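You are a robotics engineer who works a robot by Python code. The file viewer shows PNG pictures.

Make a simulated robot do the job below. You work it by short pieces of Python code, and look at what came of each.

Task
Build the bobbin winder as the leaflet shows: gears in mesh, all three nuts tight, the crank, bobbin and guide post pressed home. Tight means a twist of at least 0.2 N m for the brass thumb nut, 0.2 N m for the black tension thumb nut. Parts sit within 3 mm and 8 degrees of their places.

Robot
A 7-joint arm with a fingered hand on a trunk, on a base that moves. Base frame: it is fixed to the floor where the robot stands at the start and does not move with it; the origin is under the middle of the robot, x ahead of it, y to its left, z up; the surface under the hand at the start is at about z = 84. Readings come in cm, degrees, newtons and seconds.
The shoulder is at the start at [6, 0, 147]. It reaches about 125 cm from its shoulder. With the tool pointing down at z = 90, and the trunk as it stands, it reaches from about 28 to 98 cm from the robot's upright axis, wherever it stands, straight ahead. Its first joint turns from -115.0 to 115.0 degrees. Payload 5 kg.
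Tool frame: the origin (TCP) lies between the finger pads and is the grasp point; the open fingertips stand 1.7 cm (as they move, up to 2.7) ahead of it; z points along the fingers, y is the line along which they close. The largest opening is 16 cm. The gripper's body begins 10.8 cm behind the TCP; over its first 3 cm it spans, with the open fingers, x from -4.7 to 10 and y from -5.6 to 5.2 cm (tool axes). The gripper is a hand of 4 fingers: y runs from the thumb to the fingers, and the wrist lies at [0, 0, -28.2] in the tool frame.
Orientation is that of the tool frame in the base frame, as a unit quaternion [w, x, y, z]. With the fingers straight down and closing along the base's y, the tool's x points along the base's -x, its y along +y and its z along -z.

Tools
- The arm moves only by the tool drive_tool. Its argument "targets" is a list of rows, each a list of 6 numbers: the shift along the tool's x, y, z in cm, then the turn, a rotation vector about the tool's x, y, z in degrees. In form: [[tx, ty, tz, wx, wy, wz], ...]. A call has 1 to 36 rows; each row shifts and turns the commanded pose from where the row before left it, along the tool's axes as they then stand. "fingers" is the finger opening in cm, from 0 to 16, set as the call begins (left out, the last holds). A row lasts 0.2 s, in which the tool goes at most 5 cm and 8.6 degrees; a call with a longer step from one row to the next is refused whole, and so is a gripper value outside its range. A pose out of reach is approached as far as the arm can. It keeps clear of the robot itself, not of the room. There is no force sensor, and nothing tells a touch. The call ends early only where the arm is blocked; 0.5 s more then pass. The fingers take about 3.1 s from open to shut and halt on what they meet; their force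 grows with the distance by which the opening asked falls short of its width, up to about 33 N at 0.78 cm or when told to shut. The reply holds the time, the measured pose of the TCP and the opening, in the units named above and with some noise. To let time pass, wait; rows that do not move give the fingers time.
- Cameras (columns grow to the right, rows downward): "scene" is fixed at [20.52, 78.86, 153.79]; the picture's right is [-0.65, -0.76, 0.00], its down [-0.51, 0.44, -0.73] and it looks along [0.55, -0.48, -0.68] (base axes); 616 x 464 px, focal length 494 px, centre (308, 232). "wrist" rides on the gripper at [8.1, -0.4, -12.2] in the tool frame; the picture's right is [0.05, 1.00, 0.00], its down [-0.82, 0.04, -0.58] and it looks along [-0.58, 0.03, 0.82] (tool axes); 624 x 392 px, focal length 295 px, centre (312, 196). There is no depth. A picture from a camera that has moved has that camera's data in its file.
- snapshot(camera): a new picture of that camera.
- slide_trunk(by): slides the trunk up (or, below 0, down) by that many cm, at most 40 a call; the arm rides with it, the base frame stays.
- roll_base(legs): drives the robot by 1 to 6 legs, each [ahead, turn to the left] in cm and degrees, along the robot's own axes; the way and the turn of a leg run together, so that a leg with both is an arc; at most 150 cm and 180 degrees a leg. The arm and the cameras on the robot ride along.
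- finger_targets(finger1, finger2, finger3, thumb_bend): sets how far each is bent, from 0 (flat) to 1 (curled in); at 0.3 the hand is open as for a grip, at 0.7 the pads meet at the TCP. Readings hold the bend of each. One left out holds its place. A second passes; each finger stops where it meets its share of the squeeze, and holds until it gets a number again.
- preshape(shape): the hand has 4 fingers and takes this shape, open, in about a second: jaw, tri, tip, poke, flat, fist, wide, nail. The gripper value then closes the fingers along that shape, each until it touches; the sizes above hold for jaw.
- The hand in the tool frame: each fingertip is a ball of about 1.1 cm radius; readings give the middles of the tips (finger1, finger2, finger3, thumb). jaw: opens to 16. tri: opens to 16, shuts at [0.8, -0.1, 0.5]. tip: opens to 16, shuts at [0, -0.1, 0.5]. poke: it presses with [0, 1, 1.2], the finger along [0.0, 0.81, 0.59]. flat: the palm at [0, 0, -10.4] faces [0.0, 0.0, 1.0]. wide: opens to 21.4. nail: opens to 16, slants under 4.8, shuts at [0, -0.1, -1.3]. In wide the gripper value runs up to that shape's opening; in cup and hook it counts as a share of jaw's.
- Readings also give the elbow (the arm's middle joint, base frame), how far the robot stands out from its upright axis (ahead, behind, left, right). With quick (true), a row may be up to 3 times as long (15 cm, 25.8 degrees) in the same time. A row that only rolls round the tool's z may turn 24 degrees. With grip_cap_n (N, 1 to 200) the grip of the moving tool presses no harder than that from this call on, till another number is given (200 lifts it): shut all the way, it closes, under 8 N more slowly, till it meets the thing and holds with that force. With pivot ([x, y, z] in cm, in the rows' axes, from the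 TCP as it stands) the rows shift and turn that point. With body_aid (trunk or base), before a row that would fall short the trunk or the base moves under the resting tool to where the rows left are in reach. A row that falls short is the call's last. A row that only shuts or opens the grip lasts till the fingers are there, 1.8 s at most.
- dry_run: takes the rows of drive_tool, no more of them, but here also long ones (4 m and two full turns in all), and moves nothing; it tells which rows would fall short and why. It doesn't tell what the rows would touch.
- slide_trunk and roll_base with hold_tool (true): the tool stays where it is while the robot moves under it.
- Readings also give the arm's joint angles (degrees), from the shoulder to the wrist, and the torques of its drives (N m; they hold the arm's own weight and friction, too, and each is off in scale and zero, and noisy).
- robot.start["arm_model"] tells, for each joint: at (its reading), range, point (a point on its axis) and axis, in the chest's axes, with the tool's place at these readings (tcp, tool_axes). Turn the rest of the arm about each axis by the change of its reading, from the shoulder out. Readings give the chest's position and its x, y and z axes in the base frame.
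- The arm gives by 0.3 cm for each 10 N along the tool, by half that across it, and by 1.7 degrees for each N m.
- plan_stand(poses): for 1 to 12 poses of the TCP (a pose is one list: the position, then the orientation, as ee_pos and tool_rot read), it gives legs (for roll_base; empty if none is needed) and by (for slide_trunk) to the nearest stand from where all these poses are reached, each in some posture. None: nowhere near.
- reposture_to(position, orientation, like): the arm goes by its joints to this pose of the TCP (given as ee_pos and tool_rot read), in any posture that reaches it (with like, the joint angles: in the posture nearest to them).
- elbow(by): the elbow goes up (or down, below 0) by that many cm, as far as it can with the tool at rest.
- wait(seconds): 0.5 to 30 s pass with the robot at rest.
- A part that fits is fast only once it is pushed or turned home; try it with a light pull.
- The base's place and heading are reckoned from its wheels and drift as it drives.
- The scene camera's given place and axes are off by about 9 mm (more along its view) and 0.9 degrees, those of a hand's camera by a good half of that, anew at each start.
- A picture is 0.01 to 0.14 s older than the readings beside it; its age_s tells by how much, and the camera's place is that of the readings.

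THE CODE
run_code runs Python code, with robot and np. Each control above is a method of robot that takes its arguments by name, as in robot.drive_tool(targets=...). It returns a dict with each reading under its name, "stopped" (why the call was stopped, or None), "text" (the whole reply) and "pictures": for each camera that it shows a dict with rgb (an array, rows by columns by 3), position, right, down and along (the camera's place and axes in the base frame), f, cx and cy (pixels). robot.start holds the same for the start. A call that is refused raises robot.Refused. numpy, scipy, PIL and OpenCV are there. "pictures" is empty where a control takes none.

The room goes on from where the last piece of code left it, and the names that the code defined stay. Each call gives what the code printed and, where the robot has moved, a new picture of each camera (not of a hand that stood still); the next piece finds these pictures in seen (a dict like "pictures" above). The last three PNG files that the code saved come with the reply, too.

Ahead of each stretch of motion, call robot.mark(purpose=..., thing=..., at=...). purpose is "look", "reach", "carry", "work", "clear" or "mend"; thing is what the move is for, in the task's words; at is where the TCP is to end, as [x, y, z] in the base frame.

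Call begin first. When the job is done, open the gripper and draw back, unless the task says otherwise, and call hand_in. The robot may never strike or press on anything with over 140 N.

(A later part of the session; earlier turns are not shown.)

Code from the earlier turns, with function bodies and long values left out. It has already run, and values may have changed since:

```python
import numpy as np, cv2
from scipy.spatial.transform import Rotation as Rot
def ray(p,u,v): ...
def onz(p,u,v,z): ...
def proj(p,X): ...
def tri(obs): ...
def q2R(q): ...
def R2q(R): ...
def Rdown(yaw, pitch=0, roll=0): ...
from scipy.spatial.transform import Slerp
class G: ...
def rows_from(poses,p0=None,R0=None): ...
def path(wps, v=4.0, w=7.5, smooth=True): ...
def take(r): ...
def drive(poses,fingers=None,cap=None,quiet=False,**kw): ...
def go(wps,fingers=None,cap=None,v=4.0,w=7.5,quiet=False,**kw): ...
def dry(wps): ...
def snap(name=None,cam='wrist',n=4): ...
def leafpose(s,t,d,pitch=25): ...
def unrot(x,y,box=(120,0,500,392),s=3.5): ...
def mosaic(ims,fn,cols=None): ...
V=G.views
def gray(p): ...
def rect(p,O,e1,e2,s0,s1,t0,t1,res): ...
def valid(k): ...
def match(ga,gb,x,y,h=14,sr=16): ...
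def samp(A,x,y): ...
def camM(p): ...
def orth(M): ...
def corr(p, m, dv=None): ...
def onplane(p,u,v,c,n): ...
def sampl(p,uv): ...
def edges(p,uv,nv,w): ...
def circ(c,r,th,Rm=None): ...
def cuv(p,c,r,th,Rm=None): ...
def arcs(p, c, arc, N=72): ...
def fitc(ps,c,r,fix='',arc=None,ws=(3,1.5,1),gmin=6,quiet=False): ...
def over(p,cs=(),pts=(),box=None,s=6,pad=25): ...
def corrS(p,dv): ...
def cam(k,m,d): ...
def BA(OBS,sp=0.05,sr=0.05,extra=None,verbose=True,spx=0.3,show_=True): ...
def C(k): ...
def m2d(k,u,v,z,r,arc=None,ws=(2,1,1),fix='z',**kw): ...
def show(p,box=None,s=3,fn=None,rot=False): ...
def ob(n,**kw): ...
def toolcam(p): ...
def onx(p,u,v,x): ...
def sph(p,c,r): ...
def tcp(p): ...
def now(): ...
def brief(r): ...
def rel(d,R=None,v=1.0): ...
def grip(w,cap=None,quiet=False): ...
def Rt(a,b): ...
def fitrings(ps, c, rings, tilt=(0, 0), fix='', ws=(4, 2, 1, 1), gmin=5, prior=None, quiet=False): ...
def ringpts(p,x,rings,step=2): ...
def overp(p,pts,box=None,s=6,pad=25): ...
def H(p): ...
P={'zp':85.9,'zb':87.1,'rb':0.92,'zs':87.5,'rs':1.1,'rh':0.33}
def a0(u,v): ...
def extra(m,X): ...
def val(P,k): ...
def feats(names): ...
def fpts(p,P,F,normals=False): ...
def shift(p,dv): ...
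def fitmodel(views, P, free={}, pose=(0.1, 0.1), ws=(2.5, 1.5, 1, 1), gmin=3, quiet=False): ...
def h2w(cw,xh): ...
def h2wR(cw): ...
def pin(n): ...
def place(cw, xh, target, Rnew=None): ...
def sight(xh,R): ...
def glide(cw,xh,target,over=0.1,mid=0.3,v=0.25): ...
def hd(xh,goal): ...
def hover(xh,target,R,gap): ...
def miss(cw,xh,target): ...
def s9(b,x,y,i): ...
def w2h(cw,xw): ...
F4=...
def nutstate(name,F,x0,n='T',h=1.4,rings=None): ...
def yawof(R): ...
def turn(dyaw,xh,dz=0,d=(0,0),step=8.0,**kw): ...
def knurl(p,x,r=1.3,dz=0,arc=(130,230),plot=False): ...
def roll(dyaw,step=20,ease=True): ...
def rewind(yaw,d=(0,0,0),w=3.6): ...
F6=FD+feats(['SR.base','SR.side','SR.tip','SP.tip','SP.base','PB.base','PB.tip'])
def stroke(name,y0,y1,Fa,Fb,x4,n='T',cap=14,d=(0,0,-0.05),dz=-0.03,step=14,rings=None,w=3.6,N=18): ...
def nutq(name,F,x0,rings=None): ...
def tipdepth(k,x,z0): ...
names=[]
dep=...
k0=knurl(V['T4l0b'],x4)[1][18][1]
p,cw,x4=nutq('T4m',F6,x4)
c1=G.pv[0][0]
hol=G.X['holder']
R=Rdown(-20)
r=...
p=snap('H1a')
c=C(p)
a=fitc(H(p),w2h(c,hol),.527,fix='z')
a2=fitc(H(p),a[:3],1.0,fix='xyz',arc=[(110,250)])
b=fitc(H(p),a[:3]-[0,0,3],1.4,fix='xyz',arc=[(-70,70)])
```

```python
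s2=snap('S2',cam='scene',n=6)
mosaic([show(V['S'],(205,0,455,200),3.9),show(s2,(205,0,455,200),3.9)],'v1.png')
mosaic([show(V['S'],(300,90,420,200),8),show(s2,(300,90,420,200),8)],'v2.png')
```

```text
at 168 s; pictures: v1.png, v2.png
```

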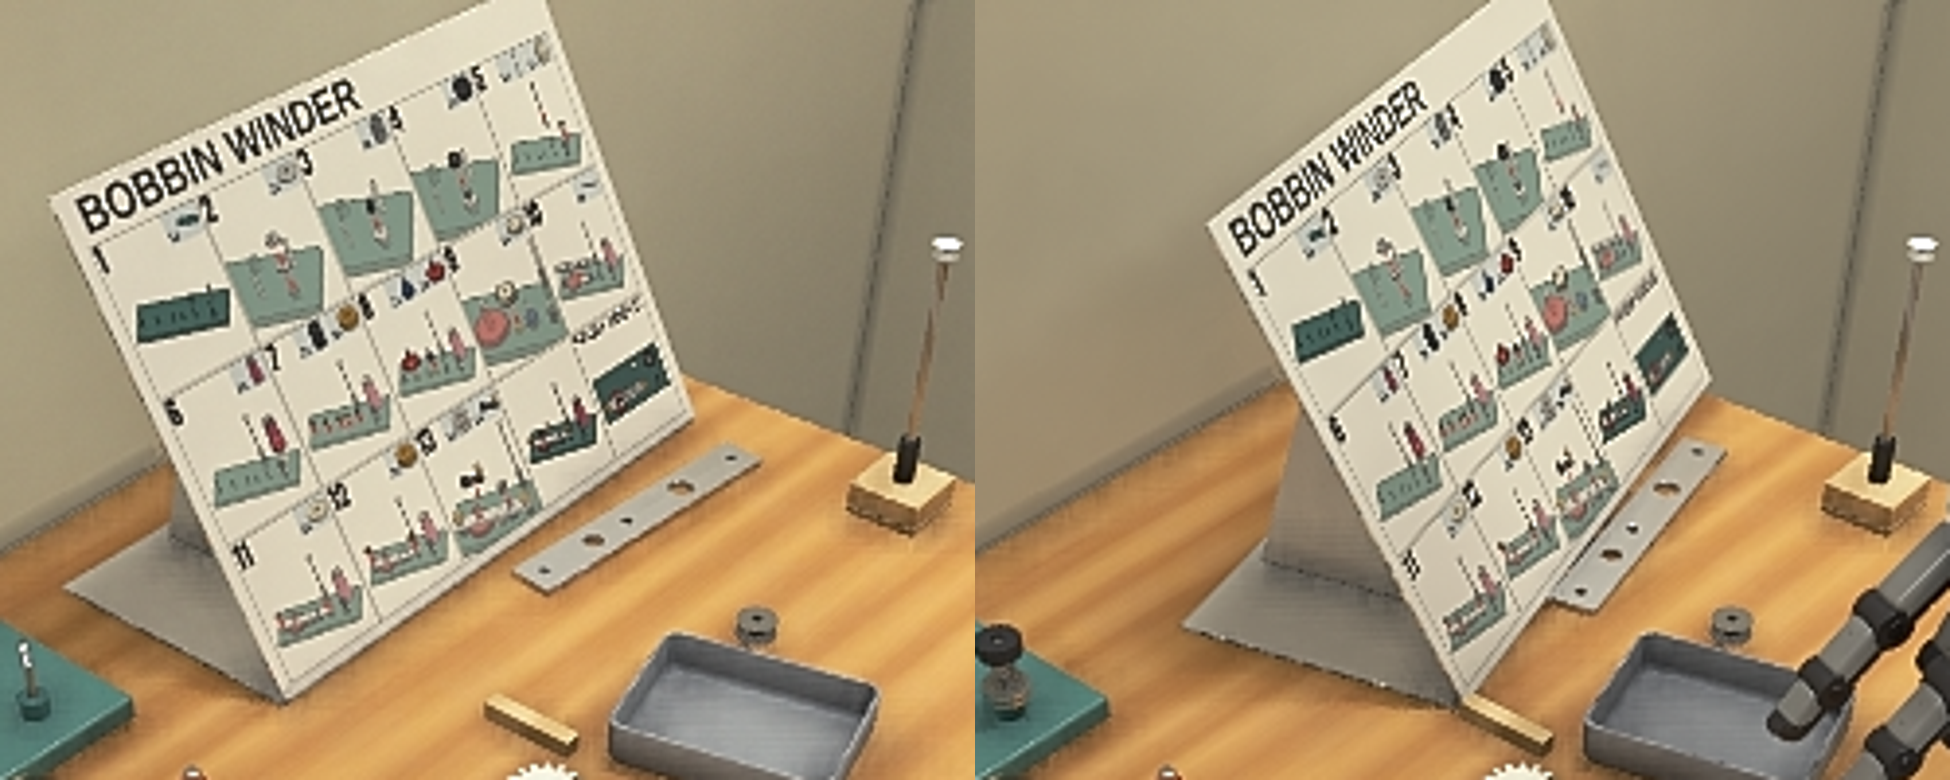

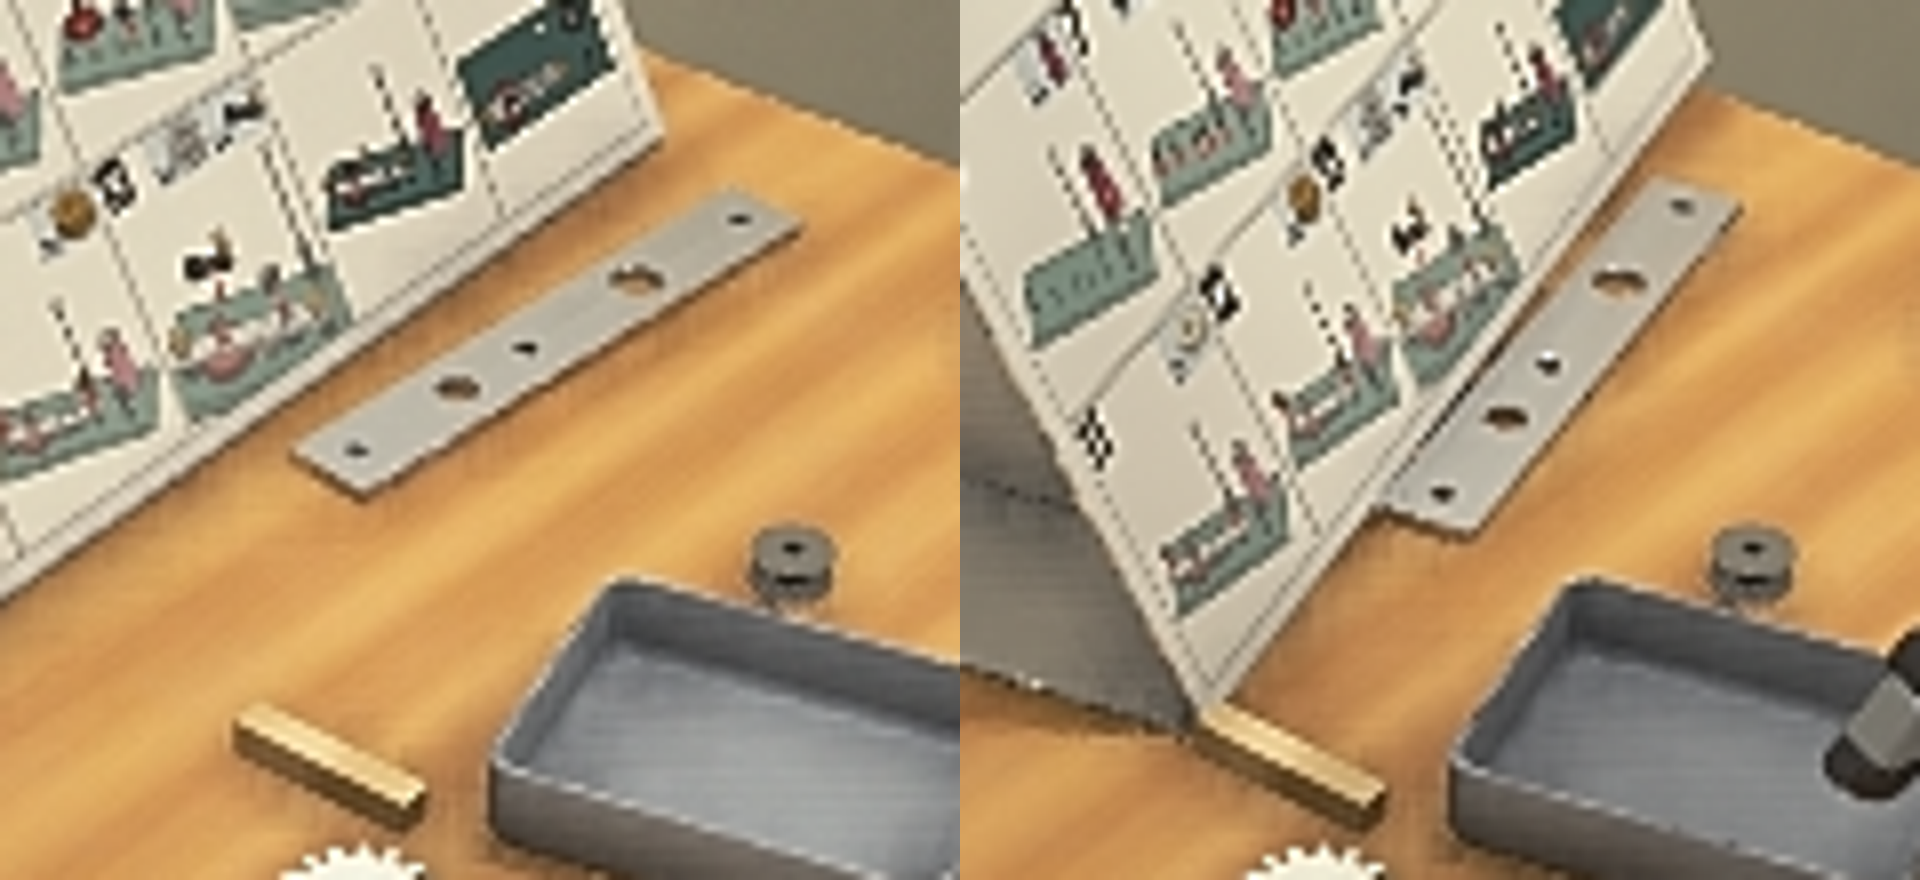

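```python
cS=C('S')
def sp(x,y,z,new=False): return onz(cS,205+(x-975*new)/3.9,y/3.9,z)
old=dict(BL=sp(287,700,84.4),BR=sp(694,420,84.4),foot=sp(65,587,84.3),strut=sp(168,538,84.4))
new=dict(BL=sp(1459,704,84.4,1),BR=sp(1712,380,84.4,1),foot=sp(1183,626,84.3,1),strut=sp(1263,562,84.4,1))
for k in old:print(k,old[k],new[k],new[k]-old[k])
for n,d in(('old',old),('new',new)):
    e_=d['BR']-d['BL'];f_=d['foot']-d['BL'];print(n,np.linalg.norm(e_),np.degrees(np.arctan2(e_[0],-e_[1])),np.linalg.norm(f_),np.degrees(np.arctan2(f_[1],f_[0])),'centre',d['BL']+e_/2+f_/2)
def top(d,x,y,new):
    e_=(d['BR']-d['BL']);e_/=np.linalg.norm(e_);r_=ray(cS,205+(x-975*new)/3.9,y/3.9);o=cS['position'];return o+r_*((d['BL']-o)@e_)/(r_@e_)
old['TL']=top(old,52,197,0);new['TL']=top(new,1208,225,1);print(old['TL'],new['TL'])
barnew=[onz(cS,300+(x-960)/8,90+y/8,84.75) for x,y in[(1442,493),(1505,415),(1548,365),(1620,283),(1683,206)]];print(np.array(barnew))
print('block',onz(cS,300+(1215-960)/8,90+710/8,85.2),onz(cS,300+(1375-960)/8,90+797/8,85.2))
```

```text
BL [94.06 23.03 84.4 ] [85.89 14.91 84.4 ] [-8.17 -8.12  0.  ]
BR [ 99.11 -18.18  84.4 ] [100.75 -24.66  84.4 ] [ 1.64 -6.48  0.  ]
foot [112.74  25.76  84.3 ] [103.2   21.76  84.3 ] [-9.54 -3.99  0.  ]
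strut [112.6   17.72  84.4 ] [105.08  13.82  84.4 ] [-7.52 -3.9   0.  ]
old 41.52294236077213 6.988427147849146 18.886890903023787 8.29655964605984 centre [105.93   3.79  84.35]
new 42.272976760039136 20.582160696939088 18.61855785848267 21.59578624528551 centre [101.97  -1.45  84.35]
[109.    24.86 110.41] [ 99.64  20.08 110.4 ]
[[ 88.59   1.89  84.75]
 [ 90.15  -2.59  84.75]
 [ 91.14  -5.63  84.75]
 [ 92.81 -10.88  84.75]
 [ 94.56 -15.97  84.75]]
block [85.19 14.73 85.2 ] [79.39 14.25 85.2 ]
at 168 s; pictures: none, as the robot has not moved
```

```python
HOL=[(0,.533,None),(0,0.995,[(115,245)]),(-3.0,1.36,[(-60,60)])]
x=fitrings(H('H1a'),[0.12,-0.03,-3.65],HOL,fix='ab')
d=hd(x,[0.0,-0.1,x[2]+4.65])
r=go([rel(d*[1,1,0.5],v=1.6),rel(d,v=1.0)])
r=grip(0,cap=10);print(r['fingertips'])
p=snap('H1b');x2=fitrings(H(p),[0,-0.1,x[2]+4.65],HOL,prior=[.3,.3,.15,5,5])
overp(H(p),ringpts(H(p),x2,HOL),box=(245,130,365,235),s=7).save('v1.png')
```

```text
c [0.176, -0.027, -3.742] tilt [0.0, 0.0] med 0.08 n 88
t 169.6 tcp [58.93  0.24 86.16] dev [-0.26 -0.08  0.36] rot [-0.23  0.01  0.01] ee-dev [-0.29  0.06  0.25] grip 4.23 
t 170.9 tcp [58.93  0.24 86.16] dev [-0.26 -0.08  0.36] rot [-0.23  0.01  0.01] ee-dev [-0.3   0.06  0.25] grip 2.58 
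tips [-0.03, 1.95, 0.62] [0.0, -2.57, 0.4]
[[2.95, 12.09, -1.1], [-0.03, 1.95, 0.62], [-3.03, 12.06, -1.21], [0.0, -2.57, 0.4]]
c [-0.012, -0.266, 1.057] tilt [0.5, -0.3] med 0.10 n 93
at 171 s; pictures: scene, wrist, v1.png
```

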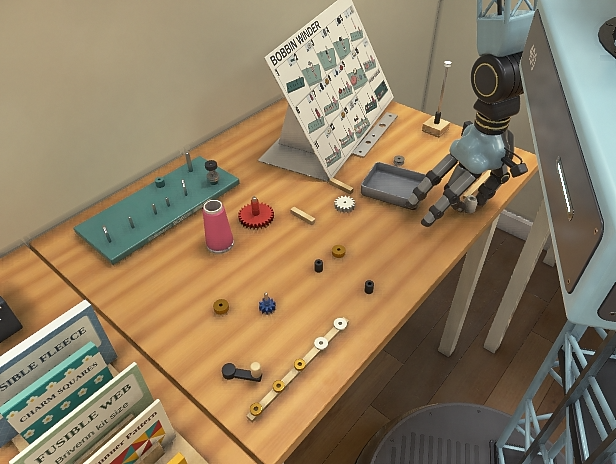

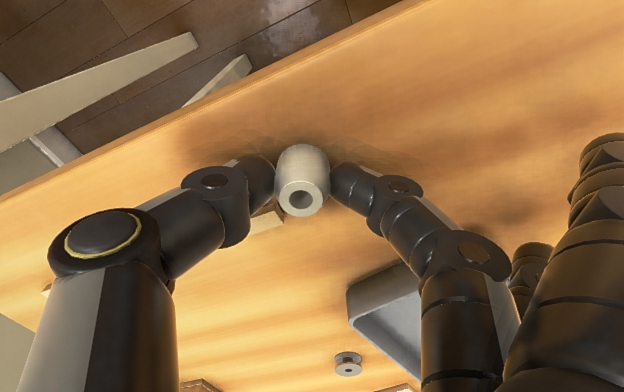

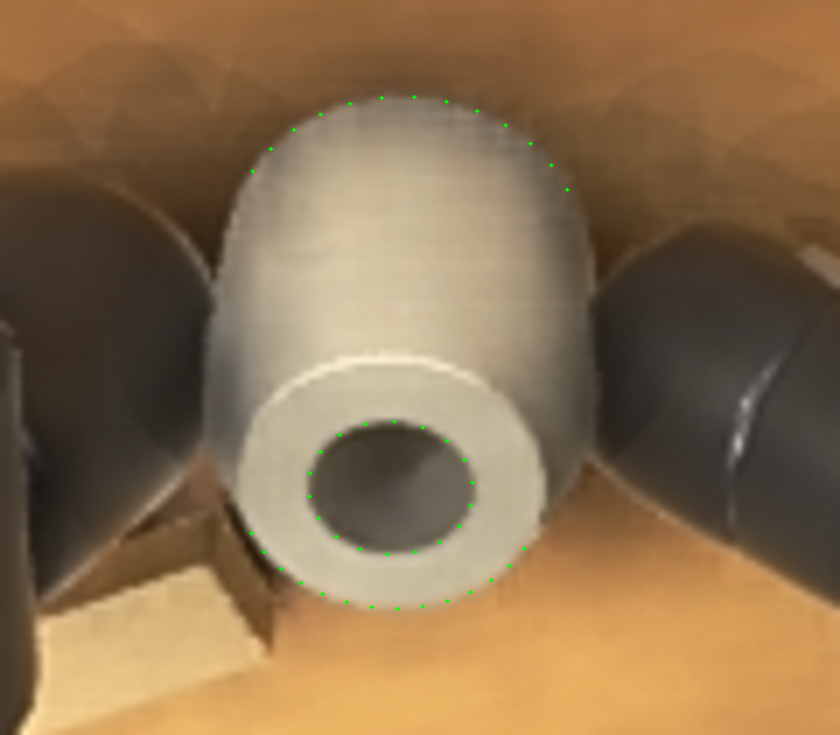

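```python
pt=toolcam(V['S1a'])
for nm,l in dict(tip26=[(403,186,1.2),(478,252,1.3),(213,180,1.3),(103,233,1.5)],tip42=[(420,191,1.2),(497,259,1.3),(200,180,1.3),(87,238,1.5)],nail4=[(441,201,1.2),(520,262,1.3),(163,183,1.3),(42,250,1.5)],jaw16=[(512,199,1.2),(90,177,1.3),(65,243,1.5),(555,134,4.2),(600,193,4.3)],relax=[(573,140,4.2),(612,196,4.3)]).items():
    print(nm,[onx(pt,u,v,x_).round(1).tolist() for u,v,x_ in l])
s3=snap('S3',cam='scene',n=3)
t,R_=tcp(V['H1b'])
pts=[t+R_@np.array(q) for q in[(0,0,0),(8.1,-.4,-12.2),(0,0,-28.2),(0,0,-10.8),(0,0,-16.7),(3,4,-11),(-3,4,-11),(3,12,-1.1),(-3,12,-1.1)]]
over(C(s3),pts=pts,box=(390,10,560,240),s=5).save('v1.png')
```

```text
tip26 [[1.2, 4.1, -1.3], [1.3, 5.5, -5.2], [1.3, -3.9, -1.7], [1.5, -6.2, -5.3]]
tip42 [[1.2, 4.7, -1.6], [1.3, 6.0, -5.4], [1.3, -4.4, -1.8], [1.5, -6.5, -5.5]]
nail4 [[1.2, 5.4, -2.3], [1.3, 6.7, -5.5], [1.3, -5.7, -2.1], [1.5, -7.4, -6.0]]
jaw16 [[1.2, 8.6, -1.9], [1.3, -8.6, -2.0], [1.5, -7.0, -5.7], [4.2, 8.6, -2.0], [4.3, 7.0, -6.0]]
relax [[4.2, 8.9, -2.5], [4.3, 7.2, -6.1]]
at 171 s; pictures: v1.png
```

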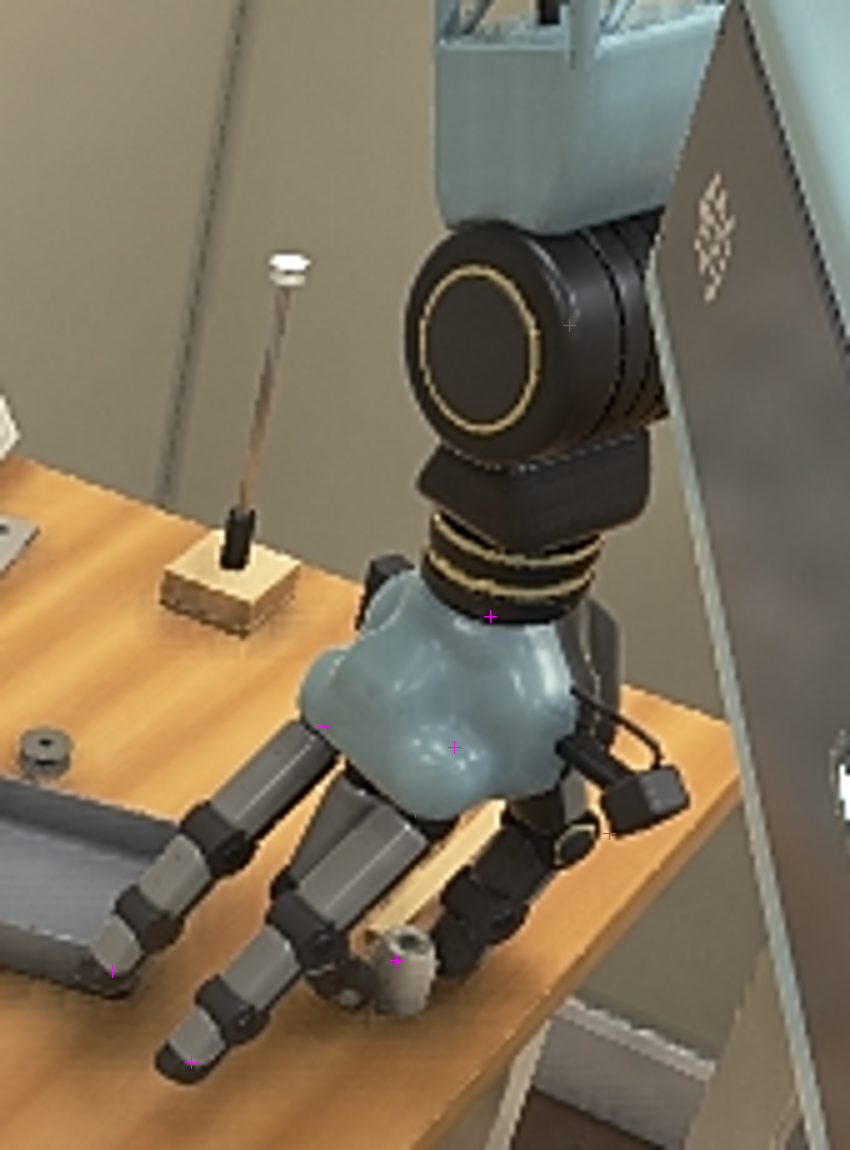

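```python
def chain(x,pts,rs):
    out=[]
    for (a,b,ra,rb) in zip(pts[:-1],pts[1:],rs[:-1],rs[1:]):
        n=max(2,int(np.hypot(b[0]-a[0],b[1]-a[1])/0.8))
        out+=[(x,a[0]+(b[0]-a[0])*t,a[1]+(b[1]-a[1])*t,ra+(rb-ra)*t) for t in np.linspace(0,1,n+1)]
    return out
def hand(shape='tip',w=3.0,spare=('flat','relax')):
    if shape=='nail' and w<4.8:
        k=(w-4)/2;f=[(3.8,-11.5),(6.7+.5*k,-5.5),(5.4+.9*k,-2.3),(3+k,-1.2)];t=[(-3.5,-12),(-7.4-.4*k,-6),(-5.7-.9*k,-2.1),(-3.3-k,-1.35)]
    else:
        I=lambda a,b,c:float(np.interp(w,[-2,2.6,4.2,16],[a+(a-b)*4.6/1.6,a,b,c]))
        f=[(3.8,-11.5),(I(5.5,6,7),-5.4),(I(4.1,4.7,8.6),-1.5),(w/2+1.0,0.6)];t=[(-3.5,-12),(I(-6.2,-6.5,-7),-5.4),(I(-3.9,-4.4,-8.6),-1.8),(-w/2-1.35,0.4)]
    Hs={'pinch':chain(0,f,[1.6,1.5,1.3,1.1])+chain(0,t,[2.2,1.8,1.5,1.3]),'spare':[]}
    for x in(3,-3):
        if shape=='jaw':Hs['spare']+=chain(x,f,[1.6,1.5,1.3,1.1]);continue
        if 'flat' in spare:Hs['spare']+=chain(x,[(3.8,-11.5),(8,-6.6),(10.7,-3.5),(12.5,-1.5)],[1.6,1.5,1.3,1.1])
        if 'relax' in spare:Hs['spare']+=chain(x,[(3.8,-11.5),(7.1,-6.1),(8.7,-2.4),(9.6,0.4)],[1.6,1.5,1.3,1.1])
    Hs['body']=[(x,y,z,2.0) for x in(-2.8,0,2.8) for y in(-3.7,-1.2,1.2,3.4) for z in(-12.6,-15)]+[(0,0,z,4.5) for z in(-18,-21)]+[(0,0,-24,5.5),(0,0,-28.2,7),(-4.6,0,-15,1.6),(0,-5,-16,2)]
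    Hs['cam']=[(8.4,y,-13.2,1.8) for y in(-1.4,-.4,.6)]+[(6,-.4,-14.5,1.3),(8,-.4,-15.5,1.2)]
    return {k:np.array(v) for k,v in Hs.items() if len(v)}
def cyl(x,y,r,z1,z0=84.2):
    def f(Q):
        dr=np.hypot(Q[:,0]-x,Q[:,1]-y)-r;dz=np.maximum(Q[:,2]-z1,z0-Q[:,2]);return np.hypot(np.maximum(dr,0),np.maximum(dz,0))+np.minimum(np.maximum(dr,dz),0)
    return f
def box(o,axes,sizes):
    o=np.array(o,float);A=np.array(axes,float);s=np.array(sizes,float)
    def f(Q):
        q=np.abs((Q-o)@A.T-s/2)-s/2;return np.linalg.norm(np.maximum(q,0),axis=1)+np.minimum(q.max(1),0)
    return f
def ax(a): a=np.radians(a);return [[np.cos(a),np.sin(a),0],[-np.sin(a),np.cos(a),0],[0,0,1]]
def setleaf(BL,ang):
    a=np.radians(ang);f_=np.array([np.cos(a),np.sin(a),0]);e_=np.array([np.sin(a),-np.cos(a),0]);u_=0.5*f_+[0,0,.866];n_=np.cross(e_,u_);BL=np.r_[BL[:2],84.4]
    G.leaf=dict(BL=BL,f=f_,e=e_,u=u_,n=n_);b=box(BL,[e_,u_,-n_],[42,30.2,0.4]);s=box(BL+8*e_+15*f_,[e_,f_,[0,0,1]],[26,2.7,24]);ft=box(BL-[0,0,.3],[e_,f_,[0,0,1]],[42,18.8,0.4])
    OB['leaflet']=lambda Q:np.minimum(np.minimum(b(Q),s(Q)),ft(Q))
OB={'table':lambda Q:Q[:,2]-84.2,'wall':lambda Q:(117.3-Q[:,0])*0.993-(Q[:,1]-37.1)*0.118,
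'plate':box([98.3,30.6,84.2],ax(6.8),[14.4,33.5,1.7]),'tension':cyl(P['Tx'],P['Ty'],1.4,91.1),'SP':cyl(P['SPx'],P['SPy'],.5,90.85),'SK':cyl(P['SKx'],P['SKy'],1,87.5),
'cone':cyl(86.2,44.5,2.5,94.3),'red':lambda Q:np.minimum(cyl(87.5,34.45,3.9,85.3)(Q),cyl(87.5,34.45,.8,89.5)(Q)),'post':lambda Q:np.minimum(cyl(82.6,-19.9,1,103)(Q),cyl(82.6,-19.9,3,86.3)(Q)),
'tray':box([69.2,-0.4,84.2],ax(21),[12.4,9.8,3.2]),'books':box([40,70,84.2],ax(7),[40,30,22]),'white':cyl(77.4,18.4,2.2,85.3),'blue':cyl(67.4,47.6,1.6,88.2),'nutA':cyl(72.5,53.8,1.4,85.6),'nutB':cyl(68.2,29.4,1.4,85.6),
'spA':cyl(67.95,34.9,.8,86.2),'spB':cyl(58.1,31.8,.8,86.2),'bob':cyl(79.95,-2.27,1.1,85.4),'crank':lambda Q:np.minimum(cyl(61.1,60.1,1.2,86)(Q),cyl(57.8,57.3,.9,87.8)(Q))}
for n in('SR','PB','PW','PR','SL'):OB[n]=cyl(P[n+'x'],P[n+'y'],.3,P[n+'z'])
setleaf(new['BL'],21.0)
def check(poses,Hs,skip=(),thr=2.0,load=None):
    if load is not None:Hs=dict(Hs,load=np.array(load))
    worst={};prev=(G.p,G.R);pp=[]
    for q in poses:
        pp+=[((prev[0]+q[0])/2,Slerp([0,1],Rot.from_matrix([prev[1],q[1]]))(0.5).as_matrix()),q];prev=q
    for i,(p_,R_) in enumerate(pp):
        for part,S_ in Hs.items():
            Q=p_+S_[:,:3]@R_.T
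            for n,f in OB.items():
                if n in skip or (n,part) in skip:continue
                d=(f(Q)-S_[:,3]).min()
                if d<thr and d<worst.get((n,part),(9,))[0]:worst[(n,part)]=(d,i//2)
    print('clear:',', '.join('%s/%s %.1f@%d'%(n,pa,d,i) for (n,pa),(d,i) in sorted(worst.items(),key=lambda kv:kv[1][0])) or 'all > %.1f'%thr,'of',len(poses))
    return min([v[0] for v in worst.values()]+[9])
def safe(wps,Hs,skip=(),need=0.25,load=None,fingers=None,cap=None,v=4.0,w=7.5,run=True,**kw):
    ps=path(wps,v,w);m_=check(ps,Hs,skip,load=load)
    if m_<need: raise RuntimeError('too close: %.2f'%m_)
    if run:return drive(ps,fingers,cap,**kw)
hb=x2[:3]-[0,0,3.0];R=Rdown(7);G.pdev=np.array([-0.1,-0.15,-0.03]);hp=hover(hb,pin('SP'),R,1.2);print(hp)
wps=[rel([0,0,2],v=1.0),([62,8,95],Rdown(-15),3),([78,31,100],Rdown(3)),([100,37.5,99],R),(hp+[-0.8,0,2.5],R,2.5),(hp,R,1.5)]
safe(wps,hand('tip',2.4),skip=['table'],load=[(0,-.2,0.7,1.5)],run=False)
print('at the seat');check([(np.r_[pin('SP')[:2]+[0,0.3],87.9],R)],hand('tip',3.0),skip=['SP','cone','red','tray','leaflet','white'])
dry([(hp,R),(hp-[-0.7,0,6.2],R)])
```

```text
[108.08  37.09  94.  ]
clear: tray/spare -0.8@2, SP/load 0.9@25, SP/pinch 1.9@25 of 26
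Traceback (most recent call last):
  File "code66", line 63, in <module>
    safe(wps,hand('tip',2.4),skip=['table'],load=[(0,-.2,0.7,1.5)],run=False)
    ~~~~^^^^^^^^^^^^^^^^^^^^^^^^^^^^^^^^^^^^^^^^^^^^^^^^^^^^^^^^^^^^^^^^^^^^^
  File "code66", line 59, in safe
    if m_<need: raise RuntimeError('too close: %.2f'%m_)
                ^^^^^^^^^^^^^^^^^^^^^^^^^^^^^^^^^^^^^^^^
RuntimeError: too close: -0.81
at 171 s; pictures: none, as the robot has not moved
```

```python
wps=[rel([-0.4,0.2,1.2],v=0.8),rel([-0.6,1,4.5],v=2.2),([62,9,95],Rdown(-15),3),([78,31,100],Rdown(3)),([100,37.5,99],R),(hp+[-0.8,0,2.5],R,2.5),(hp,R,1.5)]
p0_,R0_=G.p,G.R;G.p=np.r_[pin('SP')[:2]+[0,0.3],90];G.R=R
print('at the seat');check([(np.r_[pin('SP')[:2]+[0,0.3],87.9],R)],hand('tip',3.0),skip=['SP']);G.p,G.R=p0_,R0_
dry([(hp,R),(hp-[-0.7,0,6.2],R)])
robot.mark(purpose="carry",thing="cone holder",at=[108.7,37,88])
r=safe(wps,hand('tip',2.4),skip=['table','tray'],load=[(0,-.2,0.7,1.5)])
p=snap('H2a',n=6);print(r['fingertips'],r['joint angles'])
x3=fitrings(H(p),x2[:3],HOL,prior=[.3,.3,.1,5,5],ws=(2,1.5,1))
cw=C(p);FP=feats(['SK.sock','SR.base','SR.side','SR.tip','PB.base','PB.side','PB.tip','PW.base','PW.side','PW.tip','SP.base'])
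overp(cw,list(fpts(cw,P,FP))+[h2w(cw,q) for q in ringpts(H(p),x3,HOL)]+[pin('SP')],box=(240,0,560,240),s=5).save('v1.png')
```

```text
at the seat
clear: plate/pinch 0.3@0, plate/spare 0.5@0, SK/spare 0.8@0, wall/body 1.6@0, SK/pinch 1.7@0, PB/spare 1.8@0, table/pinch 2.0@0 of 1
every row is in reach
fingertips at the last pose, as now bent (base frame): [[104.1, 48.7, 89.0], [108.3, 39.1, 87.3], [110.1, 49.5, 89.1], [108.9, 34.5, 87.5]]
clear: SP/load 0.9@25, SP/pinch 1.9@25 of 26
t 176.5 tcp [107.83  37.23  94.09] dev [-0.24  0.15  0.09] rot [ 0.07 -0.04  0.  ] ee-dev [-0.22  0.25  0.11] grip 2.42 
[[3.04, 9.38, 0.39], [-0.03, 1.95, 0.62], [-3.05, 9.39, 0.52], [0.04, -2.47, 0.33]] [33.5, 73.1, 7.0, 72.1, -11.3, 35.5, -83.8]
c [-0.023, -0.172, 1.133] tilt [-0.6, -0.1] med 0.10 n 93
at 177 s; pictures: scene, wrist, v1.png
```

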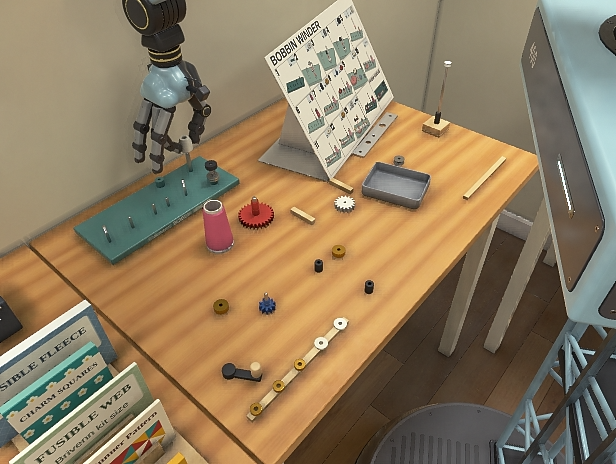

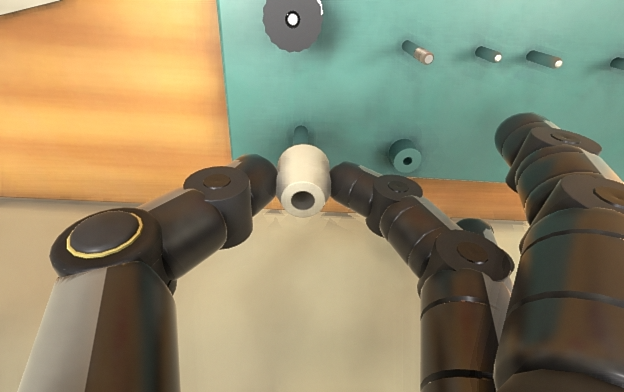

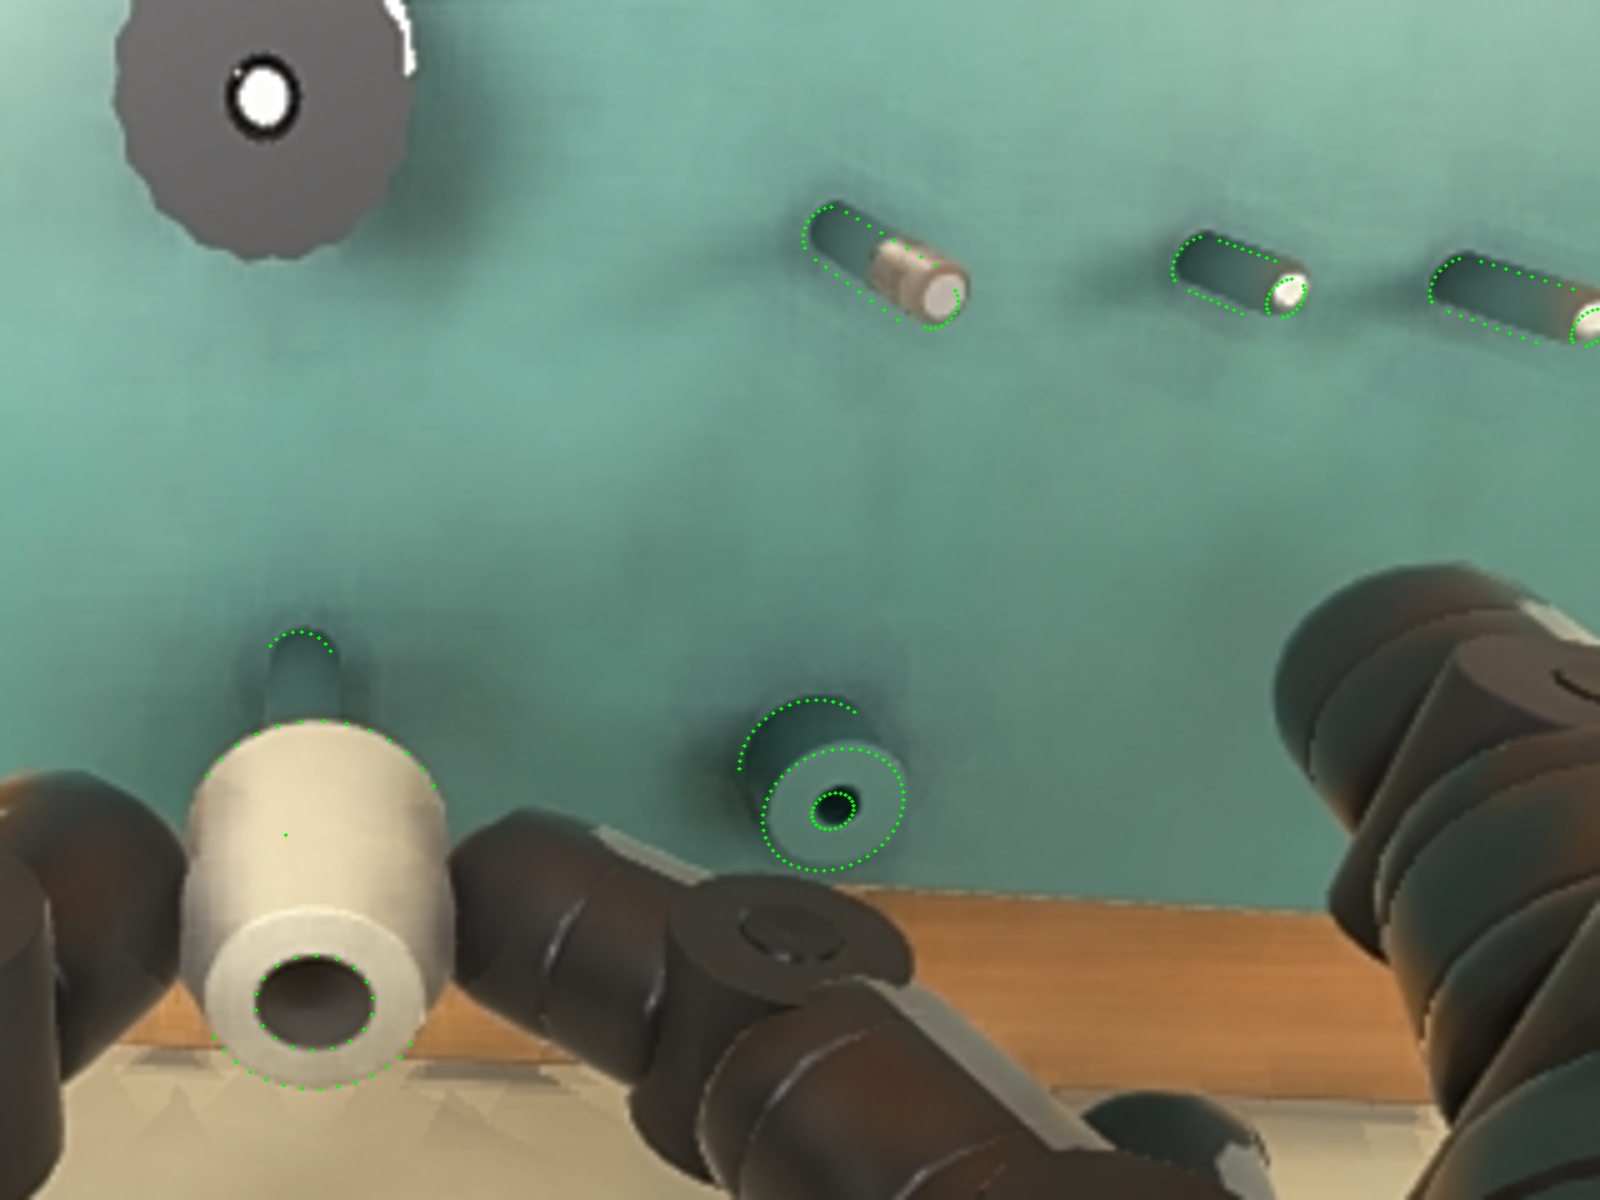

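```python
P['zn']=91.05;P['rn']=1.3;P['rnh']=.325
FN=[('ring',('Tx','Ty'),'zn','rnh',None,24),('ring',('Tx','Ty'),'zn','rn',[(100,260)],48)]
_,(cw,)=fitmodel([(C(p),FP+FN[:1])],P,ws=(4,2,1,1))
G.pv+=[(cw,FP+FN[:1])]
free={k:0.05 for k in P if k[-1] in'xyz' or k in('zp','zb','zs','zd','rs','rh','zn')}
Q,cs=fitmodel(G.pv,P,free,pose=(0.05,0.07),ws=(1,1),quiet=True);P.update(Q);print({k:round(float(P[k]),2) for k in free})
G.pv=[(c,F) for c,(_,F) in zip(cs,G.pv)];cw=cs[-1]
hb=x3[:3]-3.0*Rt(*x3[3:])[:,2];m_=miss(cw,hb,pin('SP'))
wp=glide(cw,hb,pin('SP'),over=0.0,v=0.35);wp.append((wp[-1][0]+[0,0,-1.3],G.R,0.4))
r=go(wp);print(r['fingertips'],r['joint torques'])
p=snap('H2b',n=4)
_,(cw,)=fitmodel([(C(p),FP[:3]+FN[:1])],P,ws=(3,2,1,1))
x4=fitrings(H(p),x3[:3],HOL,tilt=x3[3:],prior=[.3,.3,.2,5,5],ws=(3,1,1))
print(h2w(cw,x4[:3]-3*Rt(*x4[3:])[:,2])-pin('SP'),h2w(cw,x4[:3])-pin('SP'),h2w(cw,[0,0,0])-G.p)
```

```text
view [0.129, -0.104, 0.142, 0.061, 0.212, -0.017] sd [0.01, 0.02, 0.02, 0.06, 0.05, 0.02]
{'zp': 85.91, 'zb': 87.09, 'zs': 87.49, 'rs': 0.98, 'rh': 0.3, 'Tx': 101.41, 'Ty': 35.32, 'Tz': 90.91, 'SRx': 101.94, 'SRy': 42.22, 'SRz': 90.09, 'PBx': 101.41, 'PBy': 46.85, 'PBz': 88.05, 'PWx': 101.04, 'PWy': 50.14, 'PWz': 88.4, 'PRx': 100.42, 'PRy': 55.66, 'PRz': 88.64, 'SLx': 99.88, 'SLy': 60.98, 'SLz': 89.61, 'SPx': 108.69, 'SPy': 36.75, 'SPz': 90.82, 'SKx': 108.81, 'SKy': 44.51, 'zd': 88.0, 'zn': 91.05}
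gap 1.52 miss at meeting [0.1 0.3] pdev [-0.16  0.05  0.2 ]
t 178.8 tcp [108.62  36.88  91.45] dev [-0.23 -0.03  0.27] rot [ 0.15 -0.12 -0.02] ee-dev [-0.16  0.13  0.29] grip 2.43 
[[3.04, 9.38, 0.39], [-0.03, 1.95, 0.62], [-3.05, 9.39, 0.52], [0.04, -2.47, 0.33]] [1.07, -52.33, 0.12, -12.53, -0.43, -0.5, 0.19]
view [0.034, -0.053, 0.019, -0.002, 0.012, 0.045] sd [0.02, 0.02, 0.03, 0.09, 0.09, 0.04]
c [0.066, -0.148, 1.051] tilt [-0.1, 1.6] med 0.12 n 93
[-0.04 -0.08 -1.3 ] [ 0.04 -0.07  1.7 ] [-0.2  -0.07  0.29]
at 179 s; pictures: scene, wrist
```

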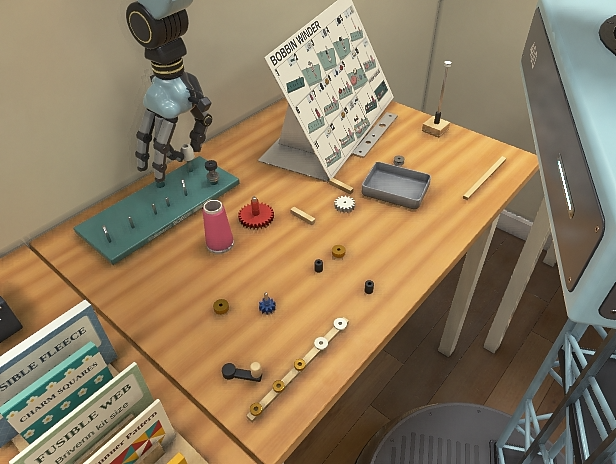

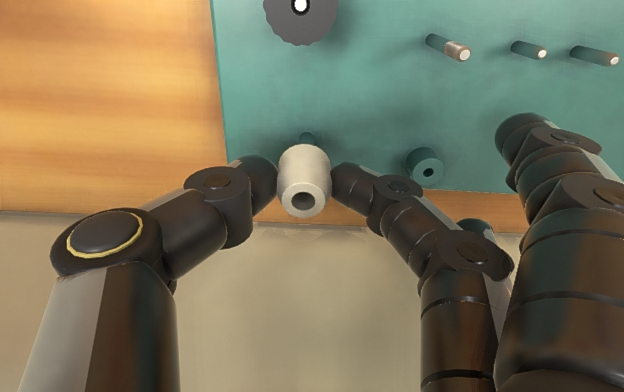

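```python
r=go([rel([0.03,0.06,-3.0],v=0.9),rel([0.03,0.06,-3.55],v=0.4)]);print(r['joint torques'])
p=snap('H2c');x4=fitrings(H(p),x4[:3],HOL[1:],prior=[.3,.3,.2,5,5],ws=(3,1,1))
robot.mark(purpose="clear",thing="cone holder",at=[100,37,101])
r=grip(4.4,cap=10)
OB['SP']=lambda Q:np.minimum(cyl(P['SPx'],P['SPy'],.5,90.85)(Q),cyl(P['SPx'],P['SPy'],1.4,88.9)(Q))
r=safe([rel([0,0,5],v=2),([102,38,101],Rdown(-5),3)],hand('tip',4.4,('flat',)),skip=['plate'])
p=snap('H2d');_,(cw,)=fitmodel([(C(p),FP+FN[:1])],P,ws=(4,2,1,1))
a=fitc(cw,np.r_[pin('SP')[:2],88.9],0.995,fix='xyr',arc=[(-60,150),(210,300)])
def leafgrasp(BL,ang,t=14,ins=2.5,phi=25):
    a=np.radians(ang);f_=np.array([np.cos(a),np.sin(a),0]);e_=np.array([np.sin(a),-np.cos(a),0]);u_=0.5*f_+[0,0,.866];n_=np.cross(e_,u_)
    z_=np.cos(np.radians(phi))*e_-np.sin(np.radians(phi))*u_;y_=-n_;R=orth(np.c_[np.cross(y_,z_),y_,z_])
    return np.r_[BL[:2],84.4]+ins*e_+t*u_-0.1*n_,R
g0,Rg0=leafgrasp(new['BL'],21);g1,Rg1=leafgrasp(old['BL']+[1.0,0,0],7.3);pre=g0-7.5*Rg0[:,2]
print(g0,g1,pre)
dry([(pre,Rg0),(g0,Rg0),(g1,Rg1),(g1-6*Rg1[:,2],Rg1)])
safe([([95,31,103],Rdown(-45,30)),(pre,Rg0)],hand('jaw',16),run=False,need=-9)
```

```text
t 180.6 tcp [108.79  37.03  87.95] dev [-0.09  0.07  0.32] rot [ 0.09 -0.2   0.05] ee-dev [-0.23  0.14  0.3 ] grip 2.43 
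[0.28, -51.81, 0.38, -11.85, -0.38, -1.08, 0.04]
c [0.041, -0.127, 1.054] tilt [-1.3, 0.5] med 0.12 n 45
t 182.3 tcp [108.81  37.    87.95] dev [-0.07  0.04  0.32] rot [ 0.08 -0.26  0.04] ee-dev [-0.21  0.12  0.29] grip 4.36 
tips [-0.01, 3.23, 0.63] [0.02, -3.45, 0.42]
clear: SP/pinch 0.7@0, SK/pinch 1.3@0, wall/body 1.4@0, table/pinch 2.0@0 of 9
t 184.7 tcp [101.82  38.04 101.17] dev [-0.18  0.04  0.17] rot [-0.05 -0.3   0.  ] ee-dev [-0.08  0.19  0.07] grip 4.36 
view [-0.041, 0.008, 0.028, -0.001, 0.008, -0.034] sd [0.03, 0.04, 0.03, 0.08, 0.07, 0.04]
c [108.693, 36.754, 88.808] r 0.995 med 0.59 n 61
[93.4  15.12 96.47] [102.4   21.45  96.47] [92.44 22.03 99.22]
every row is in reach
fingertips at the last pose, as now bent (base frame): [[112.1, 30.9, 90.8], [105.5, 26.9, 97.0], [115.1, 28.6, 95.5], [99.8, 26.3, 100.4]]
clear: all > 2.0 of 15
at 185 s; pictures: scene, wrist
```

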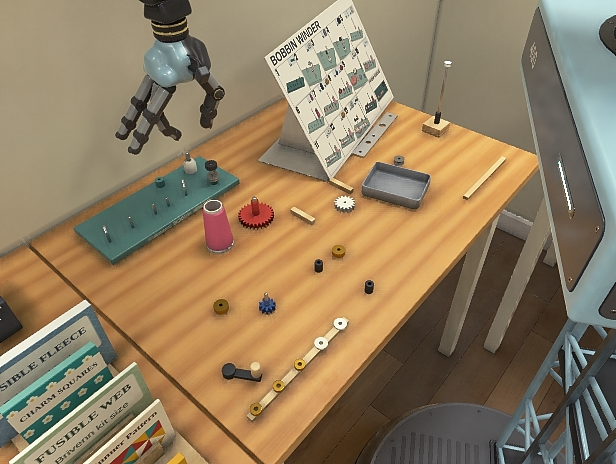

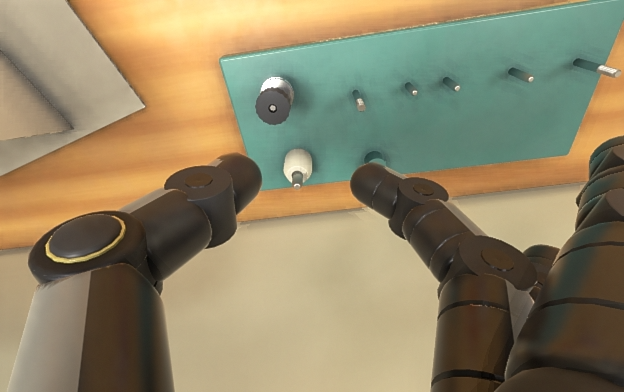

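```python
FW=feats([n+k for n in('SR','PB','PW','PR','SL') for k in('.base','.side','.tip')])+FN[:1]+feats(['SP.tip'])
P['SLz']=P['SRz'];_,(cw,)=fitmodel([(cw,FW)],P,ws=(2,1,1),quiet=True)
G.pv+=[(cw,FW)]
Q,cs=fitmodel(G.pv,P,free,pose=(0.05,0.07),ws=(1.5,1),quiet=True);P.update(Q);print({k:round(float(P[k]),2) for k in free if k[:2] in('SL','PR','PW','PB','SR')})
G.pv=[(c,F) for c,(_,F) in zip(cs,G.pv)];cw=cs[-1]
print('foot corner',onz(cw,146,107,84.4),'edge',onz(cw,66,0,84.4),'rear',onz(cw,0,176,84.4))
print('plate corners',[onz(cw,u,v,85.8).round(1) for u,v in[(220,60),(251,190),(571,155)]])
robot.mark(purpose="mend",thing="leaflet",at=g0.round(1).tolist())
r=take(robot.preshape(shape='jaw'))
r=safe([([95,31,103],Rdown(-45,30)),(pre,Rg0,2.5)],hand('jaw',16),fingers=6.0,w=6.5);print(r['fingertips'],r['joint angles'])
p=snap('LM1');c=C(p);L=G.leaf
over(c,pts=[L['BL']+t*L['u'] for t in range(0,31,3)]+[L['BL']+14*L['u']+s*L['e'] for s in(2.5,10,20,42)],box=(0,0,624,392),s=2.5).save('v1.png')
```

```text
{'SRx': 101.94, 'SRy': 42.22, 'SRz': 90.09, 'PBx': 101.42, 'PBy': 46.85, 'PBz': 88.05, 'PWx': 101.04, 'PWy': 50.14, 'PWz': 88.4, 'PRx': 100.42, 'PRy': 55.67, 'PRz': 88.64, 'SLx': 99.85, 'SLy': 60.96, 'SLz': 90.08}
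foot corner [103.18  21.94  84.4 ] edge [94.33 18.59 84.4 ] rear [110.6    2.49  84.4 ]
plate corners [array([98.9, 30.5, 85.8]), array([112.4,  31.2,  85.8]), array([108.9,  64.9,  85.8])]
clear: all > 2.0 of 17
t 189.6 tcp [92.31 22.07 99.56] dev [-0.14  0.04  0.34] rot [-0.29  0.01 -0.08] ee-dev [-0.12  0.07  0.31] grip 6.01 
[[3.07, 4.0, 0.7], [0.03, 4.01, 0.65], [-3.02, 4.07, 0.55], [-0.04, -4.34, 0.33]] [-26.5, 103.4, -58.8, 92.3, 15.2, 40.1, -11.4]
at 190 s; pictures: scene, wrist, v1.png
```

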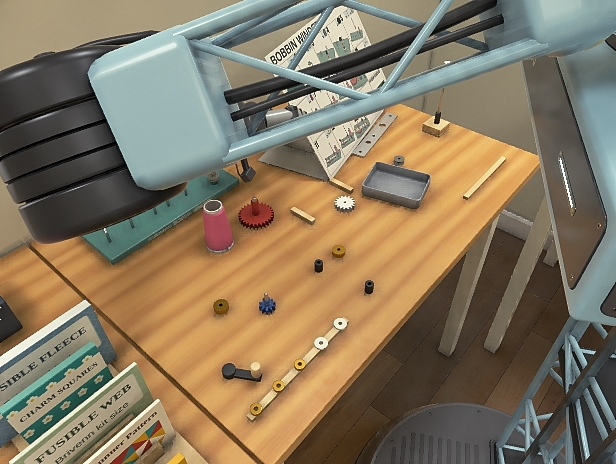

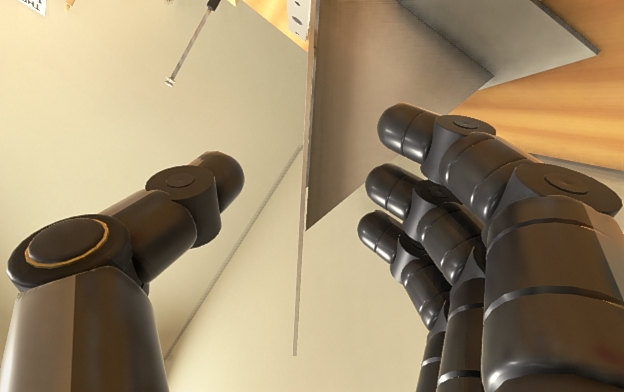

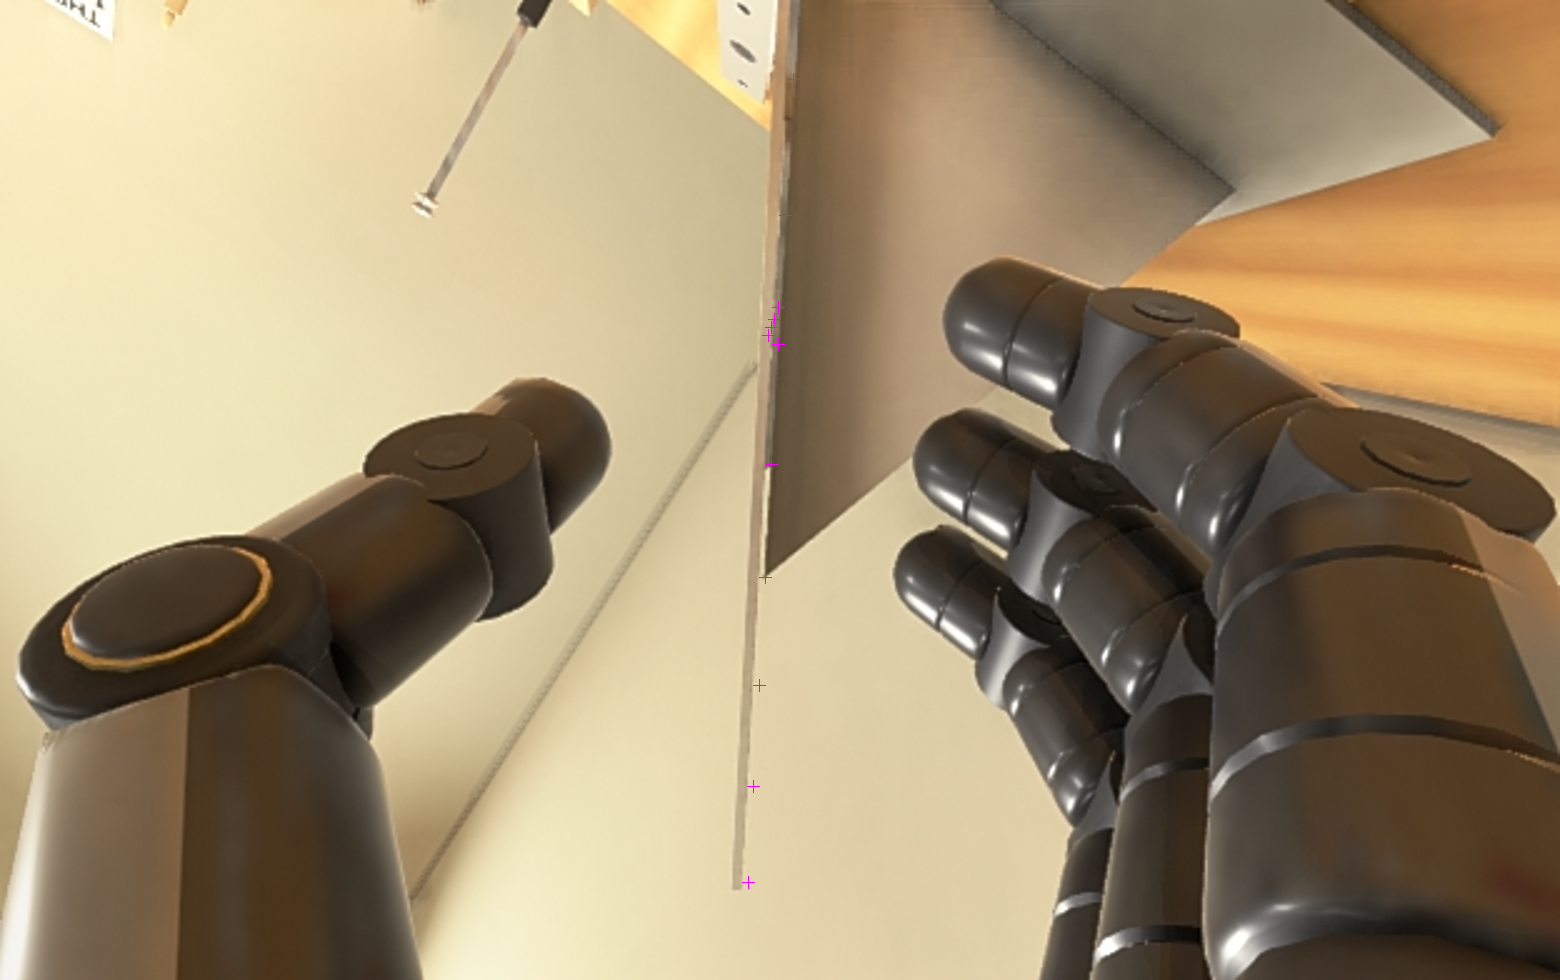

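```python
r=safe([(g0,Rg0)],hand('jaw',6),v=2.0)
r=grip(0,cap=22);print(r['fingertips'])
p=snap('LM2')
wps=[(g0+(g1-g0)*f,Slerp([0,1],Rot.from_matrix([Rg0,Rg1]))(f).as_matrix()) for f in(0.5,1)]
r=safe(wps,hand('jaw',0.5),skip=['leaflet'],v=0.8,w=2);print(r['fingertips'],r['joint torques'])
p=snap('LM3');s4=snap('S4',cam='scene')
mosaic([show(V['LM2'],None,1.5),show(p,None,1.5)],'v1.png')
```

```text
clear: all > 2.0 of 6
t 191.8 tcp [93.19 14.99 96.74] dev [-0.21 -0.13  0.26] rot [-0.3  0.  -0.1] ee-dev [-0.23  0.02  0.18] grip 6.01 
t 194.5 tcp [93.19 14.95 96.71] dev [-0.21 -0.17  0.24] rot [-0.22 -0.1  -0.08] ee-dev [-0.23 -0.01  0.16] grip 0.0 
tips [0.0, 0.88, 0.66] [0.05, -1.31, 0.42]
[[3.04, 0.84, 0.65], [0.0, 0.88, 0.66], [-3.0, 0.85, 0.6], [0.05, -1.31, 0.42]]
clear: tension/cam 1.6@15 of 16
t 198.1 tcp [102.37  21.35  96.59] dev [-0.03 -0.1   0.12] rot [-0.15 -0.16 -0.11] ee-dev [-0.16 -0.01  0.06] grip 0.02 
[[2.94, 0.78, 0.57], [0.03, 0.81, 0.51], [-3.02, 0.77, 0.47], [0.03, -1.22, 0.32]] [-0.84, -45.61, -15.74, 0.19, -2.19, 0.28, -0.04]
at 198 s; pictures: scene, wrist, v1.png
```

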